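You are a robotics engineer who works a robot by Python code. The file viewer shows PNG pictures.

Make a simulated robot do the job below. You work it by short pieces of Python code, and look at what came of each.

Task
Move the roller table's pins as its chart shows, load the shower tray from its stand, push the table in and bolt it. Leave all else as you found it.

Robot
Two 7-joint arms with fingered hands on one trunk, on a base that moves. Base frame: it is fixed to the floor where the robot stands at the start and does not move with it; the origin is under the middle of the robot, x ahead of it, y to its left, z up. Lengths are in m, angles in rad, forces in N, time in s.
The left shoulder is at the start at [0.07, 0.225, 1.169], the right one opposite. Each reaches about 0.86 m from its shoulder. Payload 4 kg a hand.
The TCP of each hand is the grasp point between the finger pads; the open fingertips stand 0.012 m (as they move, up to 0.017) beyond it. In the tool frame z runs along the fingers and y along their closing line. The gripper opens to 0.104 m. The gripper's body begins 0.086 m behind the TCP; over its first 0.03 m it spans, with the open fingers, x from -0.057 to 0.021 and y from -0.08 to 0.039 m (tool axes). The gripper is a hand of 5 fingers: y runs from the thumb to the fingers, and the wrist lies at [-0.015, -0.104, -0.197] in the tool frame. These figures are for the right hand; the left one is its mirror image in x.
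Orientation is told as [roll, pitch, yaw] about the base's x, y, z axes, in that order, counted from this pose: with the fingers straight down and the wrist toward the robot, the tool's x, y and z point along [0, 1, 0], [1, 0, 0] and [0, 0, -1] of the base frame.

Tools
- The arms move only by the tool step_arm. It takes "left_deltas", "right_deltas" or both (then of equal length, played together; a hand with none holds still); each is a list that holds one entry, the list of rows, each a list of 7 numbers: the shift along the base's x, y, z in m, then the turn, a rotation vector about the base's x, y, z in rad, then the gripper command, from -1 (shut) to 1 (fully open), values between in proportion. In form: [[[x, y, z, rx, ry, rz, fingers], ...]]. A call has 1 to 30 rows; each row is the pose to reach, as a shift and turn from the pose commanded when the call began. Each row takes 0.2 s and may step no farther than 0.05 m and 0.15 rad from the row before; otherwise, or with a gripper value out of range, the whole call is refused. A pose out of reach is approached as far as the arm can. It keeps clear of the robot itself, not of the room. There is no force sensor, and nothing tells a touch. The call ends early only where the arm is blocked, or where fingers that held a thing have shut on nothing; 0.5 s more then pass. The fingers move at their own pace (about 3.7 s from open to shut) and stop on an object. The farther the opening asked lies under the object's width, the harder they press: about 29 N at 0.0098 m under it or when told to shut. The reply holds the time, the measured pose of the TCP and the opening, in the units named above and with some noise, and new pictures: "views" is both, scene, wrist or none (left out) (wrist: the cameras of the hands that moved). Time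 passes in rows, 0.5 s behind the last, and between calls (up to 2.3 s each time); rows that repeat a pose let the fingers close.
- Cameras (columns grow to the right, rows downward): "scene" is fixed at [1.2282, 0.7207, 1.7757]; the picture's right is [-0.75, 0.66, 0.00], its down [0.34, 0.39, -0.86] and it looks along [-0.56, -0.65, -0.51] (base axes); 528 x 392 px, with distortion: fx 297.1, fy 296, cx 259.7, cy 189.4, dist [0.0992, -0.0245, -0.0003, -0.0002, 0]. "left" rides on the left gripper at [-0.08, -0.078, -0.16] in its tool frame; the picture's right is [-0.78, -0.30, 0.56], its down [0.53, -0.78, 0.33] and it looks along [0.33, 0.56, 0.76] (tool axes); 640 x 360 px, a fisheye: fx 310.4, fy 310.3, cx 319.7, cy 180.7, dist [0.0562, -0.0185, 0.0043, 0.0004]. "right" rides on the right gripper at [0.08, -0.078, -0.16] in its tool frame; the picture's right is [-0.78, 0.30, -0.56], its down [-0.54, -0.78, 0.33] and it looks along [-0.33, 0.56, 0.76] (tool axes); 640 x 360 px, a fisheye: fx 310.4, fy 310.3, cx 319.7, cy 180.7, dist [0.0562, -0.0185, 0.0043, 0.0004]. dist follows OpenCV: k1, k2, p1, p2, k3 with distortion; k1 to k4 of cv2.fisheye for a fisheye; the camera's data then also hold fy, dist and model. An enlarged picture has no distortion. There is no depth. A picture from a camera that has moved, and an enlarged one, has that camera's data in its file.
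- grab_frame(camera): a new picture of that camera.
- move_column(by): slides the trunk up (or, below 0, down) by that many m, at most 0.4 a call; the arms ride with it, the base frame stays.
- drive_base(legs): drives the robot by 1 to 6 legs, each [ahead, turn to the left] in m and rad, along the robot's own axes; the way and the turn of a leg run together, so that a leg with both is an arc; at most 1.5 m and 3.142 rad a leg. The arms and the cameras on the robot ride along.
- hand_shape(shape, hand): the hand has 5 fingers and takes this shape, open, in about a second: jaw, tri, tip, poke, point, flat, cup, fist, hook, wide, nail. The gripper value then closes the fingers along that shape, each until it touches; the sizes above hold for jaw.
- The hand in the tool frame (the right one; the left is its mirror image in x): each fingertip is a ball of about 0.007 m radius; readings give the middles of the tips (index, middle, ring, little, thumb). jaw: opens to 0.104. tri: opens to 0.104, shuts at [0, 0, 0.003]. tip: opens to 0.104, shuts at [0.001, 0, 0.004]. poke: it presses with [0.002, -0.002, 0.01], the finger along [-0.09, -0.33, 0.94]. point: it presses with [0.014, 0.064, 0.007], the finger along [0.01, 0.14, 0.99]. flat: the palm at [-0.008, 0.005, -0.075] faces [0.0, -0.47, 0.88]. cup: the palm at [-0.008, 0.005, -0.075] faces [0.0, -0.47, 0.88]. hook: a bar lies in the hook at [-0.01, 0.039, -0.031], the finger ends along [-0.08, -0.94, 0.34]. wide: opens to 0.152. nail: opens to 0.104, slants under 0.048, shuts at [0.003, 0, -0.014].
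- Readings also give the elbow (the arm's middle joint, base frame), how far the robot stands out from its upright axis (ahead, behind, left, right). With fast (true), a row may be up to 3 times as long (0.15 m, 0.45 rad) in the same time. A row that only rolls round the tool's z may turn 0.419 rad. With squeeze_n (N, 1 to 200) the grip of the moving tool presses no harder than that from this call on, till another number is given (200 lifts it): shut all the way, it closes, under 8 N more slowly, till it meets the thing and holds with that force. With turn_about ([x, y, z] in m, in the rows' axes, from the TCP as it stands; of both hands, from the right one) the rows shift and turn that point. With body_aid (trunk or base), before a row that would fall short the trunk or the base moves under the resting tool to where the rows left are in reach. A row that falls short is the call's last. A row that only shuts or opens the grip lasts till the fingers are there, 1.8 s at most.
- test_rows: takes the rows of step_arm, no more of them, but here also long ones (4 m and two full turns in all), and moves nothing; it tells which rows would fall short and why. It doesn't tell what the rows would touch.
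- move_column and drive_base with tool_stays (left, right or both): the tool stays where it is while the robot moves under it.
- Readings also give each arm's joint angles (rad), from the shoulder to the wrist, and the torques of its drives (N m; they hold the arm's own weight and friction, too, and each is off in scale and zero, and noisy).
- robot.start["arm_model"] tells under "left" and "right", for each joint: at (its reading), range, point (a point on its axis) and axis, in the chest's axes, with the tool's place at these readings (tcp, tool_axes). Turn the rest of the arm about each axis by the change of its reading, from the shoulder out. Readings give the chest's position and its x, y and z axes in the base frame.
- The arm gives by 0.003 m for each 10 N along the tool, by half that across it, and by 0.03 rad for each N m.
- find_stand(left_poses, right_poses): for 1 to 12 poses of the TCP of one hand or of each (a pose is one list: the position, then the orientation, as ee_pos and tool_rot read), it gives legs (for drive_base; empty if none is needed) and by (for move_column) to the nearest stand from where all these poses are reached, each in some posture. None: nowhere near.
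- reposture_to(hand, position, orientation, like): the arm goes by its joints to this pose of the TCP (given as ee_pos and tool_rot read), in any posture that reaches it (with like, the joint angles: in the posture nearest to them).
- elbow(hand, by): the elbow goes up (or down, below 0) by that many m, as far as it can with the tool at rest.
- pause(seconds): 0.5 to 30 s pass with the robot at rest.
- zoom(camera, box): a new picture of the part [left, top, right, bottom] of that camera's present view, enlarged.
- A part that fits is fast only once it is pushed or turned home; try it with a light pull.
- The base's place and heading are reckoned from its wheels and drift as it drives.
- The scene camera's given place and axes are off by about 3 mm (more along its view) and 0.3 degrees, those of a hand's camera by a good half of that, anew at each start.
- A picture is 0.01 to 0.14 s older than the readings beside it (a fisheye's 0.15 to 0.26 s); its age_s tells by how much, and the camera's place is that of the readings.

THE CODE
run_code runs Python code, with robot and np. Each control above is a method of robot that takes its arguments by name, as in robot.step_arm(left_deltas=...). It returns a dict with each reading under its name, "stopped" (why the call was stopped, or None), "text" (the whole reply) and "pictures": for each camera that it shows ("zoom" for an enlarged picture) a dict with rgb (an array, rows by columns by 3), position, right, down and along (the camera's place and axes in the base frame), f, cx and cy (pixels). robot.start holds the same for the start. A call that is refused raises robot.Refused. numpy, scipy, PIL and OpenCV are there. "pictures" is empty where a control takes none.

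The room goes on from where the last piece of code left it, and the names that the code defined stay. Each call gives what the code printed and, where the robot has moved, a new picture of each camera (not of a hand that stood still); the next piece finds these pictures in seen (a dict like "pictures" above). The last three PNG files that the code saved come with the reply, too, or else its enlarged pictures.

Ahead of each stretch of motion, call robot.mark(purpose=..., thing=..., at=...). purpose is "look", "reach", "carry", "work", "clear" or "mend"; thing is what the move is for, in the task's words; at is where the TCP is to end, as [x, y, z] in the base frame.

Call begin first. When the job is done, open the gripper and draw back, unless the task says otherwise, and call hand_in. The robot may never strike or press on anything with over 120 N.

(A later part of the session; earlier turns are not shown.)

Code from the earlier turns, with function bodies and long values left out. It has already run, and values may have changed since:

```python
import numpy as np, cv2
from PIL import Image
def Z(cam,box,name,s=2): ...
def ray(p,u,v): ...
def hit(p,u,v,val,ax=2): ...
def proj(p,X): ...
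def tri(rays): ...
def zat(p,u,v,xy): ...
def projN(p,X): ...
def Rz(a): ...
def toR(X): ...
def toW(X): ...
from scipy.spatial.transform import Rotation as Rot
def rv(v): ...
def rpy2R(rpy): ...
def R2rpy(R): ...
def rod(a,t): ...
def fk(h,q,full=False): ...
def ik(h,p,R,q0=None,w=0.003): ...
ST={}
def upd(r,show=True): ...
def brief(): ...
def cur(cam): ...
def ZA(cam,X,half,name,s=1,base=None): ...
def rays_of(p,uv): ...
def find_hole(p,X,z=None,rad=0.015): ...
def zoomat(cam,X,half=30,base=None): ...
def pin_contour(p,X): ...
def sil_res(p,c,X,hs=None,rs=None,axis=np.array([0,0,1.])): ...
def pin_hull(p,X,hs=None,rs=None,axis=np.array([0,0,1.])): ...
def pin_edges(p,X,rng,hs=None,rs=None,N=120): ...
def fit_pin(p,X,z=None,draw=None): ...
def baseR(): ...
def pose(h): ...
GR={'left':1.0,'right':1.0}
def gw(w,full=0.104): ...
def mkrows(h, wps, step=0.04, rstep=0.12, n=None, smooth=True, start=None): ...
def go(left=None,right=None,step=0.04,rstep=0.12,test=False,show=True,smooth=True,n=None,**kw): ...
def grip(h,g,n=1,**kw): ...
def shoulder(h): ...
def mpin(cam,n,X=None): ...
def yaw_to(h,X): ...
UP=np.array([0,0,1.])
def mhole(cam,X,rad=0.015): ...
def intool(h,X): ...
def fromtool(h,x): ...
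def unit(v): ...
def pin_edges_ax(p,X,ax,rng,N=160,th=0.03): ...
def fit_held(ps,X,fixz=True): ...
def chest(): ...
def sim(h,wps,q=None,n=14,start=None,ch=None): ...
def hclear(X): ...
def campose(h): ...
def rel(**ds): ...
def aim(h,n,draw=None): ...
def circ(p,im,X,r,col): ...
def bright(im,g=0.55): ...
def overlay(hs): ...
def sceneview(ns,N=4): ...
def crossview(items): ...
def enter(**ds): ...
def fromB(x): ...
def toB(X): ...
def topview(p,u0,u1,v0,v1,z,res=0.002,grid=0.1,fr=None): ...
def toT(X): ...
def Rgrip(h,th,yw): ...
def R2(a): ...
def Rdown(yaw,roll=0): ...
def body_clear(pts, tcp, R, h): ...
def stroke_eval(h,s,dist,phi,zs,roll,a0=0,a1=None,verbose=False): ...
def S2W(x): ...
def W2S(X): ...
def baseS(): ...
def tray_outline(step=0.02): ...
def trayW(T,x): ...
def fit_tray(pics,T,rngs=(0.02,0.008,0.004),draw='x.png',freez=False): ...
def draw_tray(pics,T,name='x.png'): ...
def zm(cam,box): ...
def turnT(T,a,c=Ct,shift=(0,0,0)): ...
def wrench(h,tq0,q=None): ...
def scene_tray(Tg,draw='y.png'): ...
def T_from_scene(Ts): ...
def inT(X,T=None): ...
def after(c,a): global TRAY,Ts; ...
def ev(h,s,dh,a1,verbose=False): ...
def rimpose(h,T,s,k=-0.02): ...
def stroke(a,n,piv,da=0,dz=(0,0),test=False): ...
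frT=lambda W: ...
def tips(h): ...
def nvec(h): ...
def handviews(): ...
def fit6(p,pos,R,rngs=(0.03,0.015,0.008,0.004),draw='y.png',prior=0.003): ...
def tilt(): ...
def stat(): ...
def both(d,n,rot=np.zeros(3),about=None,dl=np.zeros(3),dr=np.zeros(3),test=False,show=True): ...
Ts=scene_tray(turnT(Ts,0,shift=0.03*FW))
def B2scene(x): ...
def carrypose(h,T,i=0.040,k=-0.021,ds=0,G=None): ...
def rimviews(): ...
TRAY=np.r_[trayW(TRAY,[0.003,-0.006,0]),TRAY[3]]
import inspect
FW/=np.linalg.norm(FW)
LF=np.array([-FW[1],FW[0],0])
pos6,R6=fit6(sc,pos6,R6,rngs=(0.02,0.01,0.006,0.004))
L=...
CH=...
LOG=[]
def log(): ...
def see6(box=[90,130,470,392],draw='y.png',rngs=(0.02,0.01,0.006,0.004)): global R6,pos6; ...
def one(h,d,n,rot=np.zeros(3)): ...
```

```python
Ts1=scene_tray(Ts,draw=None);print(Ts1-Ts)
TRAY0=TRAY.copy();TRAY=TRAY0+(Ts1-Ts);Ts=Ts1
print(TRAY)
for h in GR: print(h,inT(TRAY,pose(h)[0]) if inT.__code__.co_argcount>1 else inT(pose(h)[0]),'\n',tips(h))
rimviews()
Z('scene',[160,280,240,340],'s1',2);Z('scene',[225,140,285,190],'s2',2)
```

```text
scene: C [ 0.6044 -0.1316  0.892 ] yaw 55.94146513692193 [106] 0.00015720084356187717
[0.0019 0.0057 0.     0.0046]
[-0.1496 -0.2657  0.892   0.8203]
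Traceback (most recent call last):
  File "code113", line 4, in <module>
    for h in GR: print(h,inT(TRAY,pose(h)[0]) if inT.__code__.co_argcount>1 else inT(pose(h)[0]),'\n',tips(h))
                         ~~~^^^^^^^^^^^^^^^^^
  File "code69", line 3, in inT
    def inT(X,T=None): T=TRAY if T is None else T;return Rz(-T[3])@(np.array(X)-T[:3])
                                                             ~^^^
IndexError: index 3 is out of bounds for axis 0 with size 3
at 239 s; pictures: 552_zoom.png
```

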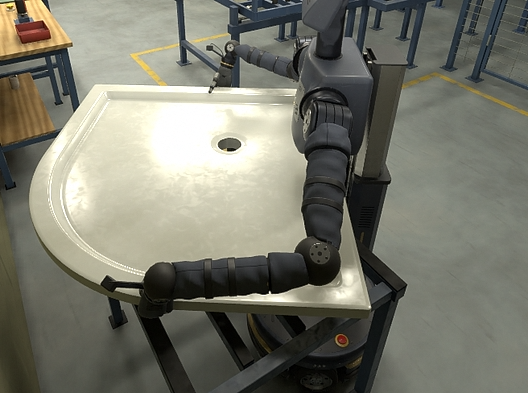

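```python
for h in GR: print(h,inT(pose(h)[0]),'\n',tips(h))
rimviews()
Z('scene',[160,280,240,340],'s1',2);Z('scene',[225,140,285,190],'s2',2)
```

```text
left [ 1.0036 -0.5268 -0.0065] 
 [[ 1.0206 -0.5372 -0.0489]
 [ 1.0055 -0.5184 -0.0251]
 [ 1.0091 -0.5043 -0.0352]
 [ 1.0401 -0.4865 -0.0578]
 [ 0.9969 -0.5278  0.0086]]
right [ 0.039  -0.4697 -0.0144] 
 [[ 0.0267 -0.477  -0.0362]
 [ 0.0388 -0.46   -0.0253]
 [ 0.0377 -0.4449 -0.0349]
 [ 0.007  -0.4264 -0.0664]
 [ 0.052  -0.4732  0.0073]]
at 239 s; pictures: z.png, s1.png, s2.png
```

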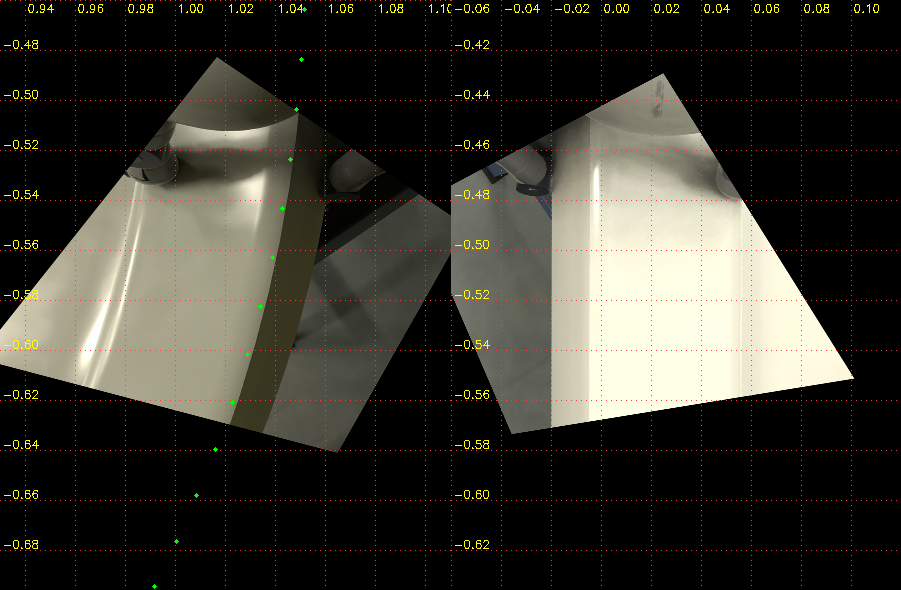

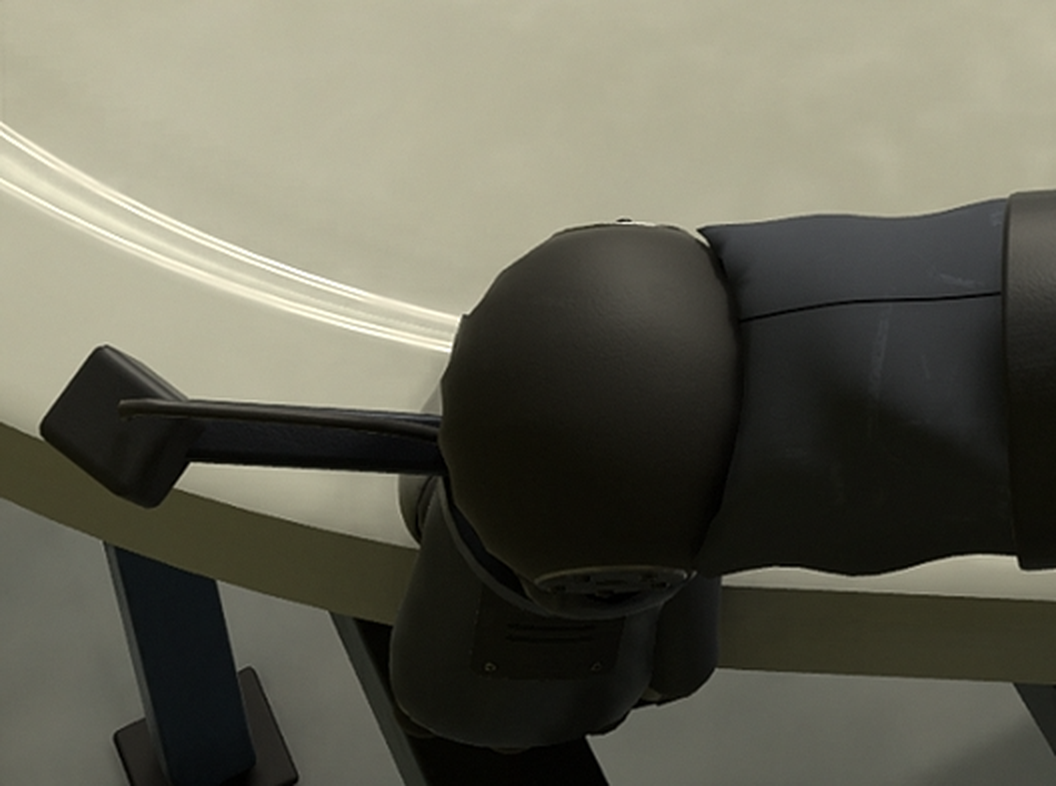

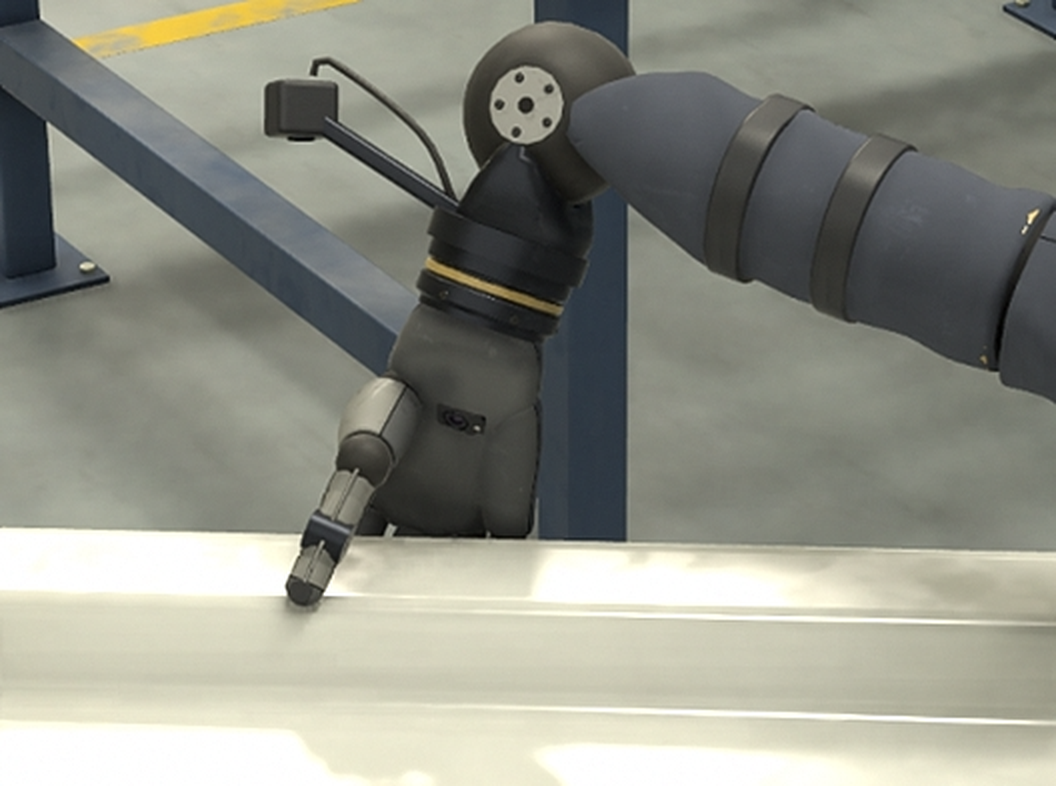

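```python
def rows2(L,Rr):
    A={'left_deltas':[[[*map(float,np.r_[d,np.zeros(6)][:6]),GR['left']] for d in L]],'right_deltas':[[[*map(float,np.r_[d,np.zeros(6)][:6]),GR['right']] for d in Rr]]}
    upd(robot.step_arm(**A));log();stat()
robot.mark(purpose="carry",thing="shower tray",at=[float(x) for x in pose('right')[0]+UP*0.03])
rows2([UP*z/1000 for z in [1,2,3,4.5,6,8,10,12,14,16]],[UP*z/1000 for z in [4,9,14,17.5,20,22,24,26,28,30]])
see6();handviews()
```

```text
t 241.3 stopped None base [0.2384, 0.1197, -0.758] chest [0.248, 0.1138, 1.2114]
left [0.9214, 0.1077, 0.89] [-0.429, 1.091, 0.625] w 0.0432 elbow [0.6836, 0.4267, 1.0834] q [0.195, 1.159, -0.157, 1.384, 1.644, -1.328, 1.545] tq [20.52, 15.91, 26.51, 16.89, 8.96, 1.8, 0.04]
right [0.2181, -0.5567, 0.8861] [0.442, 1.101, -2.231] w 0.0318 elbow [-0.0385, -0.2887, 1.0098] q [-0.056, 0.906, 0.454, 1.424, 1.356, -1.616, 1.485] tq [23.75, 40.74, 14.28, 21.41, 9.93, 1.34, -0.06]
tilt (0.0097, 0.0011) col [-0.705, 0.235] hands in chest [array([ 0.4973,  0.4572, -0.3171]), array([ 0.4413, -0.5087, -0.3205])]
wrench [array([-17.1, -20.8,  54.5,   1.5,  -1.9,   2.3]), array([ 2.4, 20.7, 60.6, -2.1,  1.9, -0.3])]
n 143 res 0.00032 COM [ 0.5974 -0.1555  0.9008] slope x,y [0.0041 0.0151] corner z [0.9058 0.9101 0.8909 0.897 ]
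[-0.1233 -0.2855  0.9058] 0.799008519961019
at 241 s; pictures: scene, right, left, y.png, x.png
```

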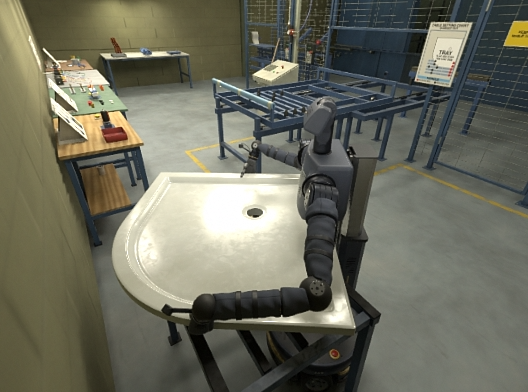

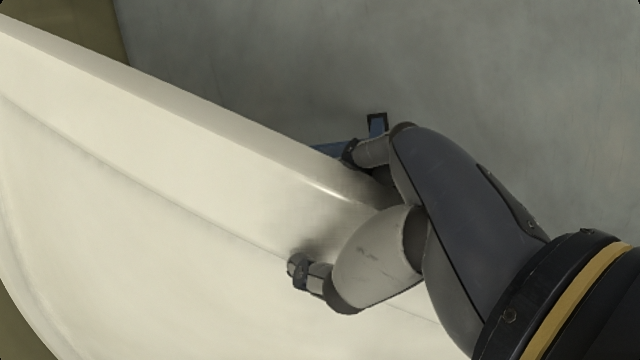

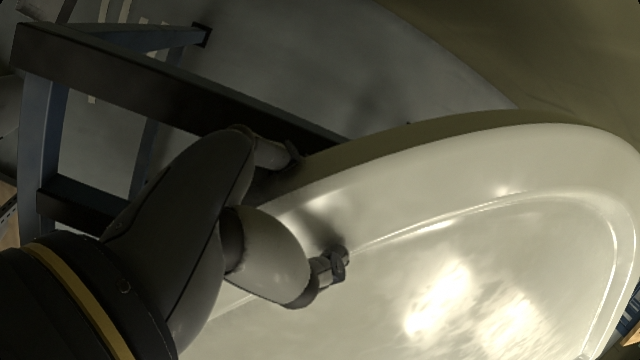

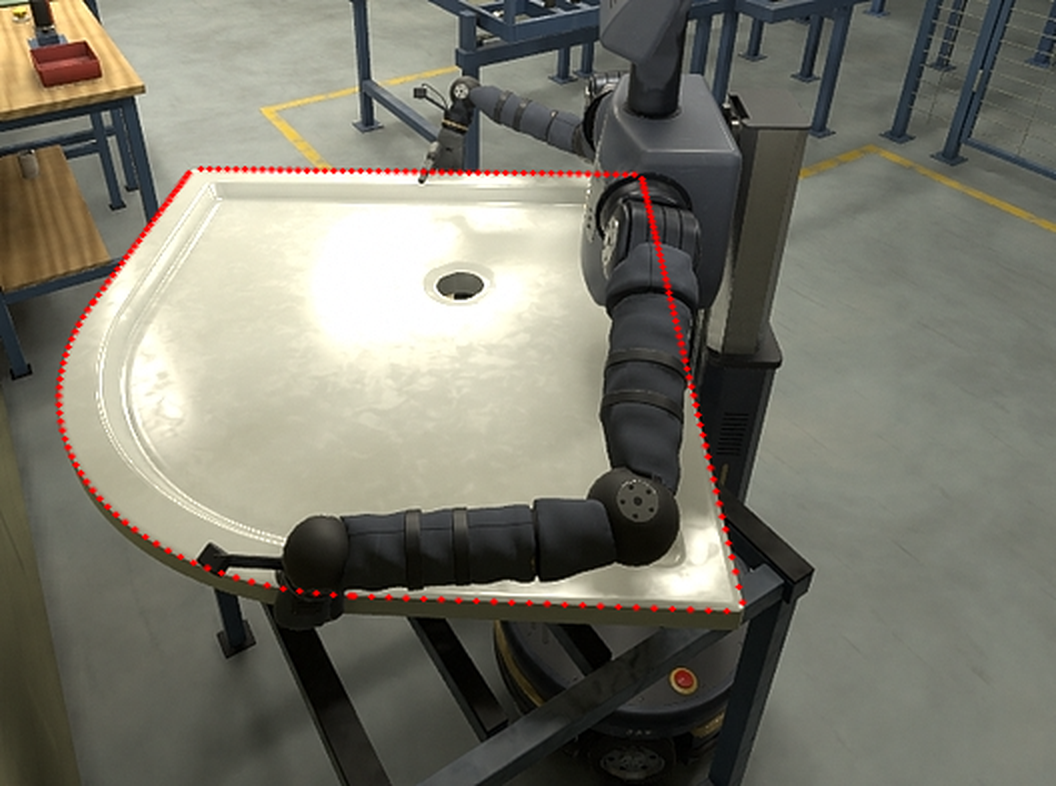

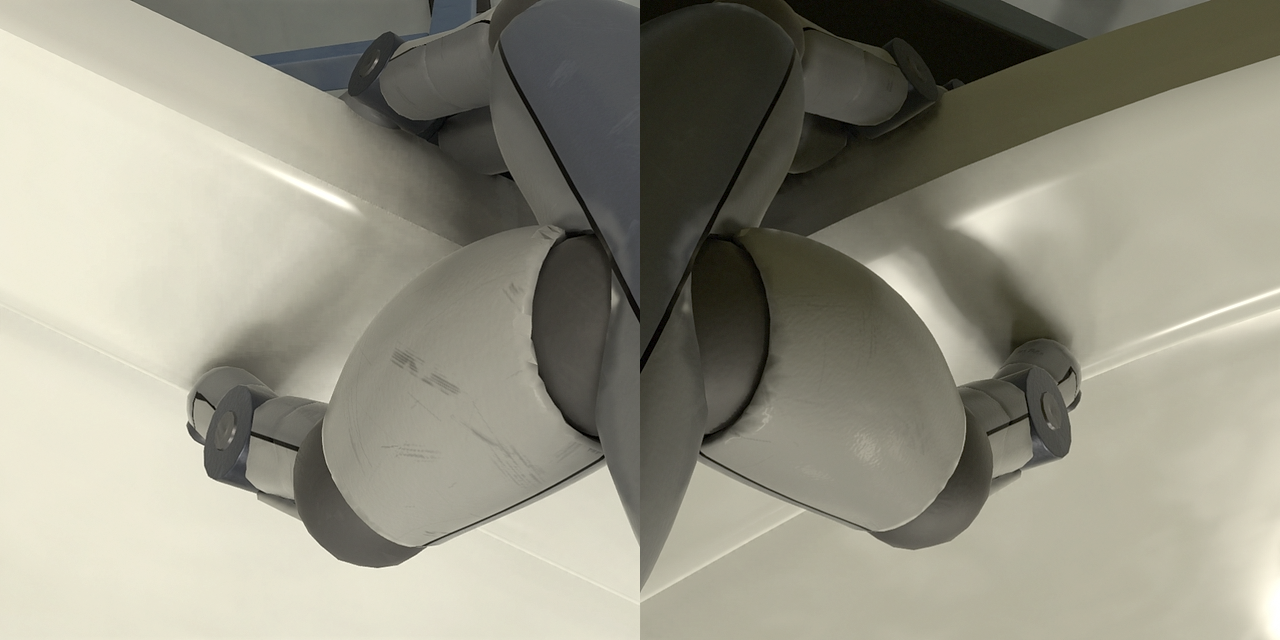

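```python
def rigid(d,rot,ts,about=None,dl=np.zeros(3),dr=np.zeros(3)):
    C=(pose('left')[0]+pose('right')[0])/2 if about is None else about;out=[]
    for h,e in [('left',dl),('right',dr)]:
        p=pose(h)[0];out.append([np.r_[C+rv(np.array(rot)*t)@(p-C)-p+(np.array(d)+e)*t,np.array(rot)*t] for t in ts])
    return out
rows2(*rigid(UP*0.025,-LF*0.02,(np.arange(10)+1)/10))
see6();handviews()
```

```text
t 241.8 stopped stopped in row 1 (right hand): the arm was blocked; the commanded pose is now the measured one base [0.2386, 0.1195, -0.758] chest [0.245, 0.1177, 1.2117]
left [0.9197, 0.1096, 0.8854] [-0.493, 1.119, 0.559] w 0.0424 elbow [0.6816, 0.4229, 1.074] q [0.194, 1.131, -0.152, 1.337, 1.669, -1.326, 1.484] tq [7.96, 10.67, 10.16, 7.21, 3.12, -1.42, -0.02]
right [0.2146, -0.5545, 0.8811] [0.505, 1.149, -2.161] w 0.03 elbow [-0.0359, -0.2858, 1.0097] q [-0.04, 0.892, 0.449, 1.36, 1.391, -1.614, 1.424] tq [8.99, 27.31, 6.05, 11.11, 3.72, -1.56, -0.26]
tilt (0.0057, 0.001) col [-0.705, 0.235] hands in chest [array([ 0.4982,  0.4568, -0.324 ]), array([ 0.441 , -0.5101, -0.3276])]
wrench [array([-13.2, -10.7,  16.5,   0.7,  -0.2,   0.9]), array([-9. , 13.6, 22.9, -1.5,  0.8, -0.6])]
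n 139 res 0.00035 COM [ 0.5957 -0.1558  0.8932] slope x,y [-0.0009  0.0008] corner z [0.8941 0.8931 0.8933 0.8926]
[-0.1251 -0.2843  0.8941] 0.7972810837555733
at 242 s; pictures: scene, right, left, y.png, x.png
```

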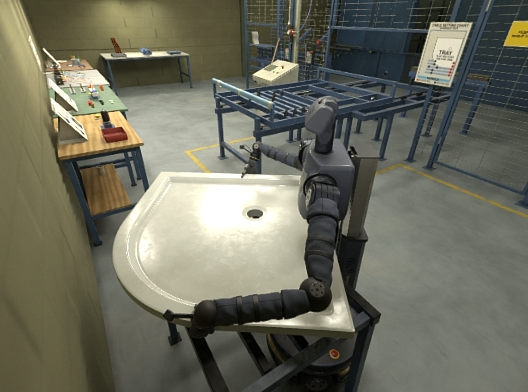

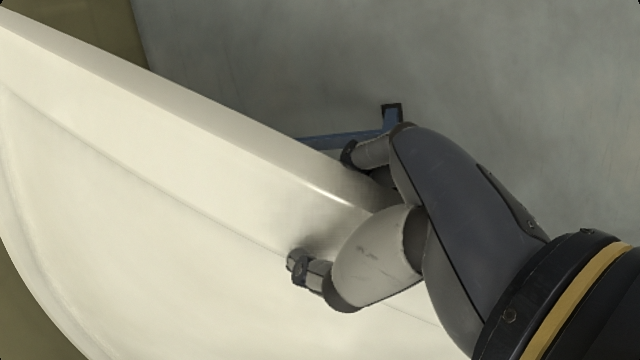

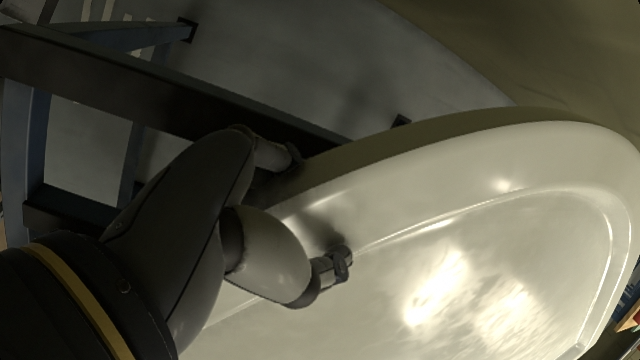

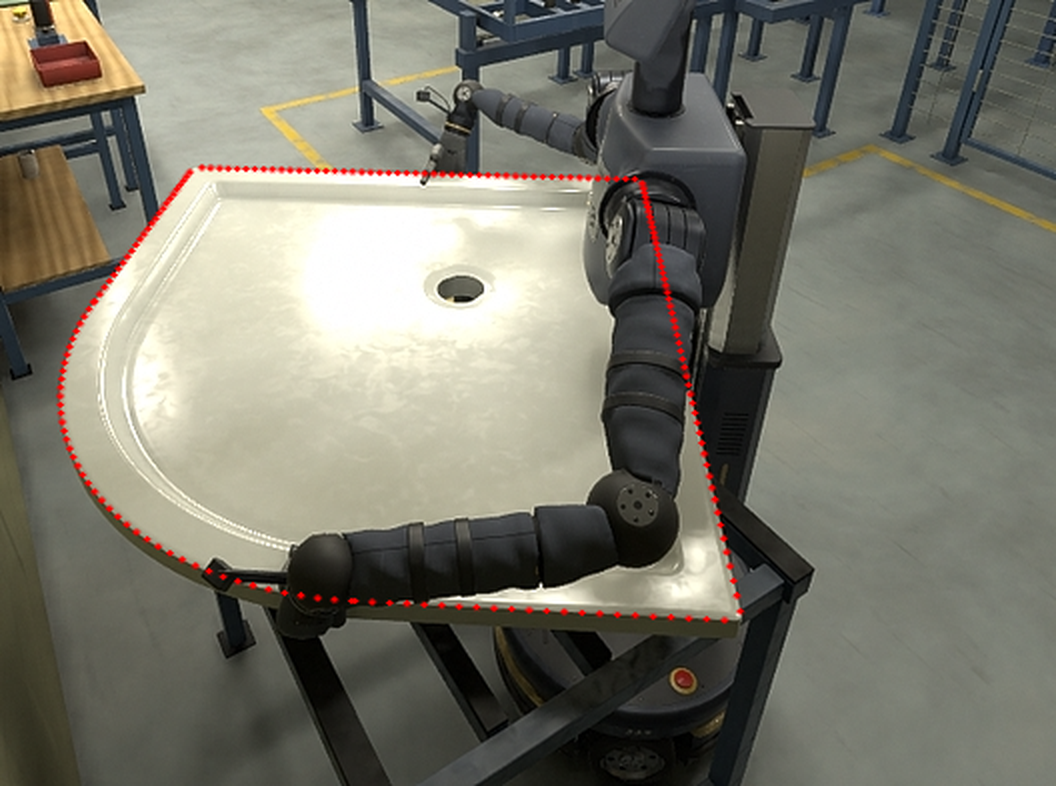

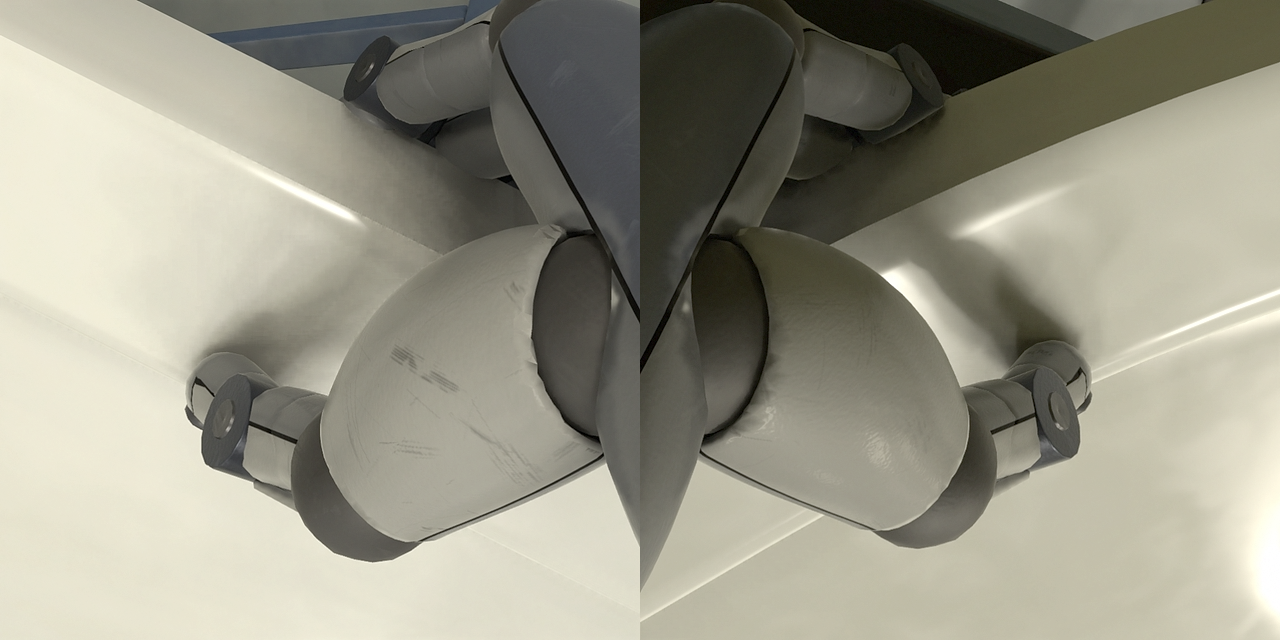

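```python
from scipy.optimize import nnls
S=[]
for i in range(4):
    c,a,b=CH[i];S.append({'c':np.array(c),'Cx':Rz(-0.7563)@rv(np.array([b,a,0])),**{h:(np.array(L[h][i][0]),rpy2R(L[h][i][1]),np.array(L[h][i][2]),np.array(L[h][i][3])) for h in GR}})
for s in LOG[1:]:
    S.append({'c':np.array(s['chest position']),'Cx':np.array(s['chest axes']).T,**{h:(np.array(s[h+'_ee_pos']),rpy2R(s[h+'_tool_rot']),np.array(s[h+'_joint angles']),np.array(s[h+'_joint torques'])) for h in GR}})
print(len(S),[s['time'] for s in LOG])
B=np.c_[FW,LF,UP]
INC=[(0,1,[0,-3,16],[0,3,16]),(1,2,[0,0,16],[0,0,16]),(3,4,[3,0,24],[0,0,0]),(4,5,[0,0,0],[2,0,22]),(7,8,[0,0,16],[0,0,30])]
for frame in ['world','chest']:
    A=[];y=[]
    for i,j,dl,dr in INC:
        for h,d in [('left',dl),('right',dr)]:
            a,b=S[i],S[j]
            if frame=='world': dp=B.T@(b[h][0]-a[h][0]);dR=B.T@Rot.from_matrix(b[h][1]@a[h][1].T).as_rotvec()
            else:
                pa,Ra=fk(h,a[h][2]);pb,Rb=fk(h,b[h][2]);dp=pb-pa;dR=Rot.from_matrix(Rb@Ra.T).as_rotvec()
            e=np.r_[np.array(d)/1000-dp,-dR]
            p,R,pts,axs=fk(h,b[h][2],True);J=np.c_[np.cross(axs,p-pts),axs];dt=b[h][3]-a[h][3]
            wv=np.array([1,1,1,.2,.2,.2]);A.append((J*dt[:,None]).T*wv[:,None]);y.append(e*wv)
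            print(frame,h,i,j,(e*1000).round(1),dt.round(1))
    x,r=nnls(np.vstack(A),np.concatenate(y));print('joint compliance',x,'res',r/np.sqrt(60),'of',np.linalg.norm(np.concatenate(y))/np.sqrt(60))
for i,j in [(2,3),(5,6),(8,9)]:
    for h in GR:
        a,b=S[i],S[j];print('block',h,(B.T@(b[h][0]-a[h][0])*1000).round(1),(B.T@Rot.from_matrix(b[h][1]@a[h][1].T).as_rotvec()*1000).round(0))
```

```text
10 [231.9, 234.0, 236.1, 237.2, 238.7, 241.3, 241.8]
world left 0 1 [-1.7 -1.9 11.9 31.  -1.6  0.8] [ 6.8  1.2  8.4  8.5  3.5  1.7 -0. ]
world right 0 1 [ -1.4   0.3  13.7 -29.   -2.4  -7.4] [ 9.8  7.4  5.3 10.2  5.1  1.2  0.2]
world left 1 2 [-0.5 -1.1 11.4 25.8 -3.5 13. ] [6.2 3.6 8.7 5.7 3.1 0.7 0. ]
world right 1 2 [ -1.2  -2.4  14.2 -17.9  -5.2  -1.4] [ 8.9 10.8  6.5  6.3  2.7  1.4  0.1]
world left 3 4 [  3.    1.   14.2  12.6 -24.4  -2. ] [11.5  7.4 17.2  4.   2.7  3.9 -0. ]
world right 3 4 [ 0.3  0.8  1.4  0.4 -6.9  6.2] [ 3.   0.5  0.7  2.9  2.  -0.2 -0.1]
world left 4 5 [-0.6 -1.8 -1.1  1.2  0.8 -1.7] [ 1.5 -1.6  1.3  3.8  2.6 -0.1  0. ]
world right 4 5 [  2.8  -1.3  16.2 -57.4   5.1   8.5] [12.9 15.6  8.4  9.6  3.2  2.9 -0.3]
world left 7 8 [-1.8  0.1 11.5  0.2 -9.  -0.2] [4.6 1.3 5.8 5.6 3.3 0.2 0. ]
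world right 7 8 [  2.3   1.1  21.5 -30.8 -13.2   5.4] [15.4 15.4  9.1 11.8  7.5  2.4  0.1]
joint compliance [0.     0.0017 0.0013 0.0023 0.0004 0.     0.0368] res 0.0028117012954396803 of 0.005937201531674415
chest left 0 1 [ 2.8 -2.8  8.7 29.9  2.3  3.8] [ 6.8  1.2  8.4  8.5  3.5  1.7 -0. ]
chest right 0 1 [  3.6   1.1  10.7 -25.2   1.4  -8.5] [ 9.8  7.4  5.3 10.2  5.1  1.2  0.2]
chest left 1 2 [ 2.6 -0.7  9.2 24.8  4.4  8.2] [6.2 3.6 8.7 5.7 3.1 0.7 0. ]
chest right 1 2 [  3.5  -2.2  12.5 -21.2  -2.3  -2.5] [ 8.9 10.8  6.5  6.3  2.7  1.4  0.1]
chest left 3 4 [  6.1   2.6   9.5  13.4 -22.3   1.1] [11.5  7.4 17.2  4.   2.7  3.9 -0. ]
chest right 3 4 [ 1.4  2.1 -1.4  0.3 -4.   1.9] [ 3.   0.5  0.7  2.9  2.  -0.2 -0.1]
chest left 4 5 [ 1.5 -3.8 -0.2  3.   4.1 -0.7] [ 1.5 -1.6  1.3  3.8  2.6 -0.1  0. ]
chest right 4 5 [  4.3  -3.9  14.9 -56.4   6.3   9.4] [12.9 15.6  8.4  9.6  3.2  2.9 -0.3]
chest left 7 8 [ 0.7 -1.2 11.6  1.4 -4.4 -2.2] [4.6 1.3 5.8 5.6 3.3 0.2 0. ]
chest right 7 8 [  5.6  -1.   17.1 -25.2  -8.2   5. ] [15.4 15.4  9.1 11.8  7.5  2.4  0.1]
joint compliance [0.0005 0.0016 0.0008 0.0017 0.     0.     0.0408] res 0.0022805178098062747 of 0.005265666303212254
block left [-3.2  3.  -1.7] [-47. -28. -12.]
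block right [-4.4  0.9 -1.3] [ 24. -15.  30.]
block left [-7.4  4.2 -5.2] [-52.  -5. -11.]
block right [-3.6  1.7  1.2] [ 55. -24.  14.]
block left [-2.5  0.2 -4.6] [-34. -22.  -9.]
block right [-4.1 -0.8 -5. ] [ 51. -21.  13.]
at 242 s; pictures: none, as the robot has not moved
```

```python
Ts1=scene_tray(Ts,draw=None);print(Ts1-Ts)
TRAY=TRAY+(Ts1-Ts);Ts=Ts1
for h in GR:
    print(h,inT(pose(h)[0]),'\n',tips(h));print((B.T@pose(h)[1]).round(3))
    p0,R0=carrypose(h,TRAY0);print('initial err',B.T@(S[0][h][0]-p0),B.T@Rot.from_matrix(S[0][h][1]@R0.T).as_rotvec(),'now',B.T@Rot.from_matrix(pose(h)[1]@R0.T).as_rotvec())
    for s in LOG: print(s['time'],[t[1] for t in s[h+'_fingertips']])
print(inT(np.r_[ST['robot x, y, heading'][:2],0.9]),TRAY[3]-np.pi/2)
rimviews()
```

```text
scene: C [ 0.6018 -0.1317  0.892 ] yaw 55.5708116120195 [109] 0.00011890161323621324
[-0.0029  0.0048  0.     -0.0065]
left [ 1.0057 -0.5251 -0.0066] 
 [[ 1.0195 -0.5369 -0.0477]
 [ 1.0061 -0.5167 -0.0232]
 [ 1.0109 -0.502  -0.0344]
 [ 1.0379 -0.4846 -0.0583]
 [ 0.9985 -0.5261  0.0076]]
[[-0.96   0.11   0.258]
 [-0.189  0.422 -0.886]
 [-0.207 -0.9   -0.385]]
initial err [-0.0025 -0.0054  0.0018] [-0.0005 -0.0042 -0.0092] now [-1.1961  0.1844  0.7663]
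231.9 [0.0414, 0.0114, 0.0225, 0.0571, -0.0238]
234.0 [0.0448, 0.0157, 0.0247, 0.0581, -0.0203]
236.1 [0.0465, 0.017, 0.0247, 0.0592, -0.0183]
237.2 [0.0463, 0.0165, 0.0265, 0.0581, -0.0163]
238.7 [0.0463, 0.0165, 0.0257, 0.0581, -0.0163]
241.3 [0.0486, 0.019, 0.0253, 0.0595, -0.015]
241.8 [0.0441, 0.0142, 0.0247, 0.0557, -0.0157]
right [ 0.0387 -0.4685 -0.0109] 
 [[ 0.052  -0.4873 -0.0217]
 [ 0.0397 -0.4695 -0.0257]
 [ 0.0349 -0.4673 -0.0425]
 [ 0.0285 -0.4957 -0.079 ]
 [ 0.0332 -0.4553  0.0045]]
[[ 0.501  0.672 -0.545]
 [ 0.381  0.394  0.836]
 [ 0.777 -0.627 -0.058]]
initial err [-0.0016  0.0014 -0.0018] [-0.0011 -0.0013  0.0143] now [ 0.991   1.1682 -2.1123]
231.9 [0.0257, 0.0112, 0.021, 0.0586, -0.0319]
234.0 [0.0257, 0.0112, 0.0184, 0.0586, -0.0319]
236.1 [0.0293, 0.014, 0.0217, 0.0612, -0.0275]
237.2 [0.0254, 0.0091, 0.0172, 0.0585, -0.0251]
238.7 [0.0254, 0.0091, 0.0172, 0.0585, -0.0251]
241.3 [0.029, 0.0134, 0.0216, 0.0601, -0.0211]
241.8 [0.0246, 0.0103, 0.0175, 0.0569, -0.0207]
[ 0.5451 -0.0231  0.008 ] -0.7569235985638447
at 242 s; pictures: z.png
```

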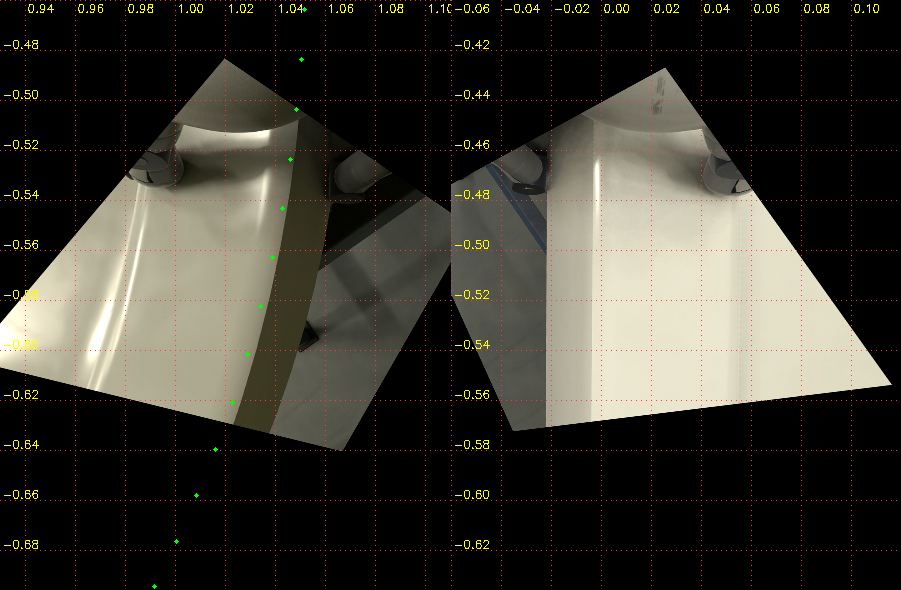

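```python
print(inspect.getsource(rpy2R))
R0=np.array([[0,1,0],[1,0,0],[0,0,-1.]])
import types
used=set()
def names(co):
    s=set(co.co_names)
    for k in co.co_consts:
        if isinstance(k,types.CodeType): s|=names(k)
    return s
for k,v in list(globals().items()):
    if isinstance(v,types.FunctionType) and v.__globals__ is globals(): used|=names(v.__code__)
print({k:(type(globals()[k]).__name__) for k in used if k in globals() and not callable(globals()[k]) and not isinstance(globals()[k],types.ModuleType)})
print(tips('right'),(B.T@pose('right')[1]).round(3))
q_=Z('scene',[290,170,370,250],'s1',2)
im=Image.open('s1.png');im=np.array(im);im=bright(im,0.6).copy();c,Cx=chest()
for dz in [-0.14,-0.16,-0.18,-0.20]:
    for x_ in [-0.06,-0.03,0,0.12,0.15,0.18]:
        u_,v_=proj(q_,c+Cx@np.array([x_,0.13,dz]));cv2.circle(im,(int(u_*2),int(v_*2)),3,(255,0,0),-1)
Image.fromarray(im).save('s1.png')
g_=zm('left',[0,0,200,360]);g2_=zm('right',[440,0,640,360]);print(g_['rgb'].shape)
```

```text
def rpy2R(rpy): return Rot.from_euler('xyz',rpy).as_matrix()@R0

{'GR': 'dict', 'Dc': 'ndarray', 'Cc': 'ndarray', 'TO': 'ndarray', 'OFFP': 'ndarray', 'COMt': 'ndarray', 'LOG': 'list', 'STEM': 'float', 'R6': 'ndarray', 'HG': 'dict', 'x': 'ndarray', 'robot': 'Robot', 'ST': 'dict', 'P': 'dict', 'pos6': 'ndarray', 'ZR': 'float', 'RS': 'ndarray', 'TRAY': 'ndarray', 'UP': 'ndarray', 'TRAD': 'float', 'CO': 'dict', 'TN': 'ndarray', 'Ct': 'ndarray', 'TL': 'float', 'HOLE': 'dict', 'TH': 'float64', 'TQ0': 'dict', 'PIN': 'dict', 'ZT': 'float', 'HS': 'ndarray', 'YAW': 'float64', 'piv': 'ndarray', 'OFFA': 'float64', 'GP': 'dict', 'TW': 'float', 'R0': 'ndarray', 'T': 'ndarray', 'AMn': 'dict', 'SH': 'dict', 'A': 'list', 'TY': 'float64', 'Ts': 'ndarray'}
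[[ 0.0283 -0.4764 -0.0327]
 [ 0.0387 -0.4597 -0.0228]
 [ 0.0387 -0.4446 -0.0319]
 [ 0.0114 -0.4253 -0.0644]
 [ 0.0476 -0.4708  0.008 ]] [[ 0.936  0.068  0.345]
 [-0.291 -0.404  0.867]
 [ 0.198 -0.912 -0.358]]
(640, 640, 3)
at 242 s; pictures: s1.png
```

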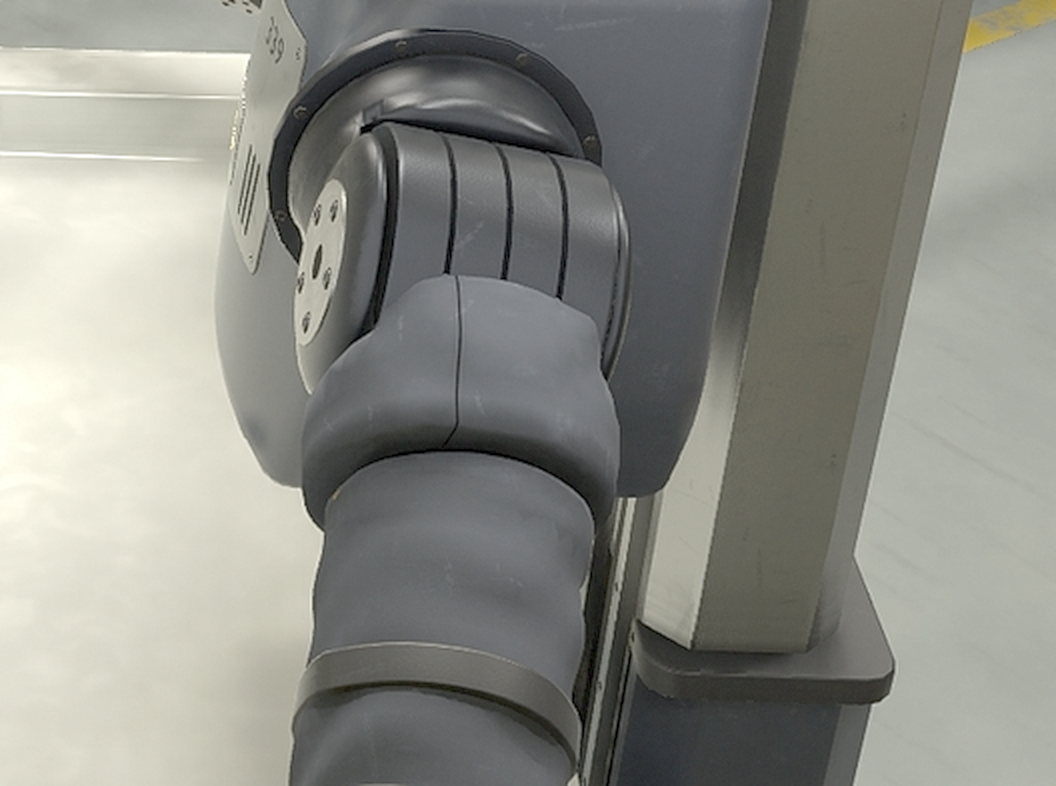

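```python
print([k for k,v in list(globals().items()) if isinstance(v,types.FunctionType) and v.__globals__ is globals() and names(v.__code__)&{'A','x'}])
for nm,uv in [('chest rear bottom',(665,492)),('chest front bottom',(272,482)),('flange front',(635,625)),('flange side',(690,680)),('flange rear',(892,672)),('rail',(612,510)),('rail low',(572,780))]:
    d_=ray(q_,*uv);d_=d_[1] if isinstance(d_,tuple) else d_
    o_=Cx.T@(q_['position']-(c+np.r_[(Ts-TRAY)[:2],0]+np.array([0.006,-0.006,0])));dd=Cx.T@d_
    print(nm,[(o_+dd*(y_-o_[1])/dd[1]).round(3) for y_ in (0.04,0.08,0.11,0.14)])
```

```text
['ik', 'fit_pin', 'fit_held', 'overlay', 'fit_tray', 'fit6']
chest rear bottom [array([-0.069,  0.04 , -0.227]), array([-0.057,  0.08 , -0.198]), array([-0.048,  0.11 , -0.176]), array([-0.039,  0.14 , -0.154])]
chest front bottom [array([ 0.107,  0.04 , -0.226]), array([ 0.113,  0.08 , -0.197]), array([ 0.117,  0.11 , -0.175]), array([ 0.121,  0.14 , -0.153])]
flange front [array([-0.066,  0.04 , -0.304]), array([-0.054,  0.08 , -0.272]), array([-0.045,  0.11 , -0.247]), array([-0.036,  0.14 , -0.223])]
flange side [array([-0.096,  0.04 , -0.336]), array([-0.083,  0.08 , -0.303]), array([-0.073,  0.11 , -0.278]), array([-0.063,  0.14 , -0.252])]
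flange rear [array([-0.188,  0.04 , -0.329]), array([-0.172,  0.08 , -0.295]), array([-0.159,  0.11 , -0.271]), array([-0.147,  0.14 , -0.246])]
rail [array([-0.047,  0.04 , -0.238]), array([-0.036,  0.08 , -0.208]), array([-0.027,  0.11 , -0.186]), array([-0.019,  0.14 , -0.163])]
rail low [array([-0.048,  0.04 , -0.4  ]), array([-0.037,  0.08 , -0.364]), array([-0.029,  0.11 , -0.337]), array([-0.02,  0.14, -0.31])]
at 242 s; pictures: none, as the robot has not moved
```

```python
robot.mark(purpose="mend",thing="shower tray",at=[float(x) for x in pose('right')[0]])
upd(robot.move_column(by=0.03,tool_stays='both'));log();stat()
for h in GR: print(h,inT(pose(h)[0]),(B.T@pose(h)[1])[:,2],[t[1] for t in ST[h+'_fingertips']])
```

```text
t 242.9 stopped None base [0.2383, 0.1197, -0.758] chest [0.2451, 0.1155, 1.2381]
left [0.9196, 0.1098, 0.8853] [-0.485, 1.116, 0.568] w 0.0424 elbow [0.6806, 0.4179, 1.09] q [0.195, 1.091, -0.176, 1.293, 1.642, -1.299, 1.443] tq [8.38, 10.88, 9.95, 8.18, 3.42, -1.88, 0.0]
right [0.2145, -0.5544, 0.881] [0.499, 1.147, -2.165] w 0.0299 elbow [-0.0321, -0.284, 1.0297] q [-0.033, 0.864, 0.419, 1.312, 1.365, -1.576, 1.375] tq [9.48, 27.47, 5.96, 11.99, 4.08, -1.95, -0.22]
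tilt (0.006, 0.001) col [-0.735, 0.205] hands in chest [array([ 0.4967,  0.4583, -0.3503]), array([ 0.4395, -0.5087, -0.3539])]
wrench [array([-14.6, -12.5,  19.6,   1. ,  -0. ,   1. ]), array([-9.8, 15.2, 26. , -1.6,  1. , -0.7])]
left [ 1.0057 -0.5249 -0.0067] [ 0.2582 -0.8845 -0.3886] [0.0441, 0.0143, 0.0239, 0.0557, -0.0157]
right [ 0.0387 -0.4684 -0.011 ] [ 0.3431  0.8671 -0.3611] [0.0246, 0.0103, 0.0175, 0.0569, -0.0207]
at 243 s; pictures: scene
```

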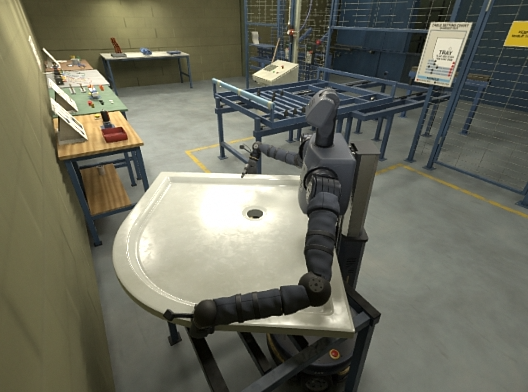

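```python
robot.mark(purpose="carry",thing="shower tray",at=[float(x) for x in pose('right')[0]+UP*0.03+LF*0.04])
zz=np.array([4,8,11.5,14,16,18.5,22,26,31,36,41,45,47,47,45.5,43.5])/1000
yy=np.array([0,0,0,0.5,1.5,3,5.5,8.5,12,16,20,24,28,32,36,40])/1000
fr_=np.clip((zz-0.012)/0.03,0,1)
rows2([np.r_[UP*z_+LF*(y_+0.0005*f_),-LF*0.02*f_] for z_,y_,f_ in zip(zz,yy,fr_)],[np.r_[UP*z_+LF*(y_-0.0005*f_),-LF*0.02*f_] for z_,y_,f_ in zip(zz,yy,fr_)])
dm=(pose('left')[0]+pose('right')[0]-np.array(LOG[-2]['left_ee_pos'])-np.array(LOG[-2]['right_ee_pos']))/2;pos6=pos6+dm
for h in GR: print(h,B.T@(pose(h)[0]-np.array(LOG[-2][h+'_ee_pos'])),[t[1] for t in ST[h+'_fingertips']])
see6(rngs=(0.03,0.02,0.01,0.006,0.004));handviews()
```

```text
t 246.6 stopped None base [0.2384, 0.1197, -0.758] chest [0.2492, 0.1139, 1.2376]
left [0.9451, 0.1417, 0.911] [-0.495, 1.138, 0.562] w 0.0423 elbow [0.6896, 0.4171, 1.1034] q [0.223, 1.136, -0.131, 1.196, 1.7, -1.388, 1.361] tq [19.7, 16.83, 24.32, 15.49, 9.46, 0.18, -0.07]
right [0.2415, -0.5224, 0.9091] [0.513, 1.165, -2.152] w 0.0311 elbow [-0.0357, -0.2654, 1.0224] q [-0.108, 0.827, 0.485, 1.524, 1.377, -1.611, 1.527] tq [23.26, 38.02, 13.77, 22.16, 10.38, 1.99, -0.19]
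tilt (0.0102, -0.0004) col [-0.735, 0.205] hands in chest [array([ 0.4905,  0.4978, -0.3214]), array([ 0.4343, -0.4681, -0.3242])]
wrench [array([-13.8, -20.7,  50.7,   1.2,  -1.6,   2. ]), array([ 1. , 20.7, 60.4, -2.2,  1.3, -0.5])]
left [-0.0033  0.0407  0.0257] [0.0483, 0.0187, 0.0262, 0.0584, -0.0124]
right [-0.0023  0.0418  0.0281] [0.0276, 0.0126, 0.0215, 0.059, -0.0174]
n 139 res 0.00029 COM [ 0.6162 -0.1197  0.9162] slope x,y [-0.0043 -0.0058] corner z [0.9156 0.9111 0.9214 0.9166]
[-0.0987 -0.2535  0.9156] 0.7992106071055354
at 247 s; pictures: scene, right, left, y.png, x.png
```

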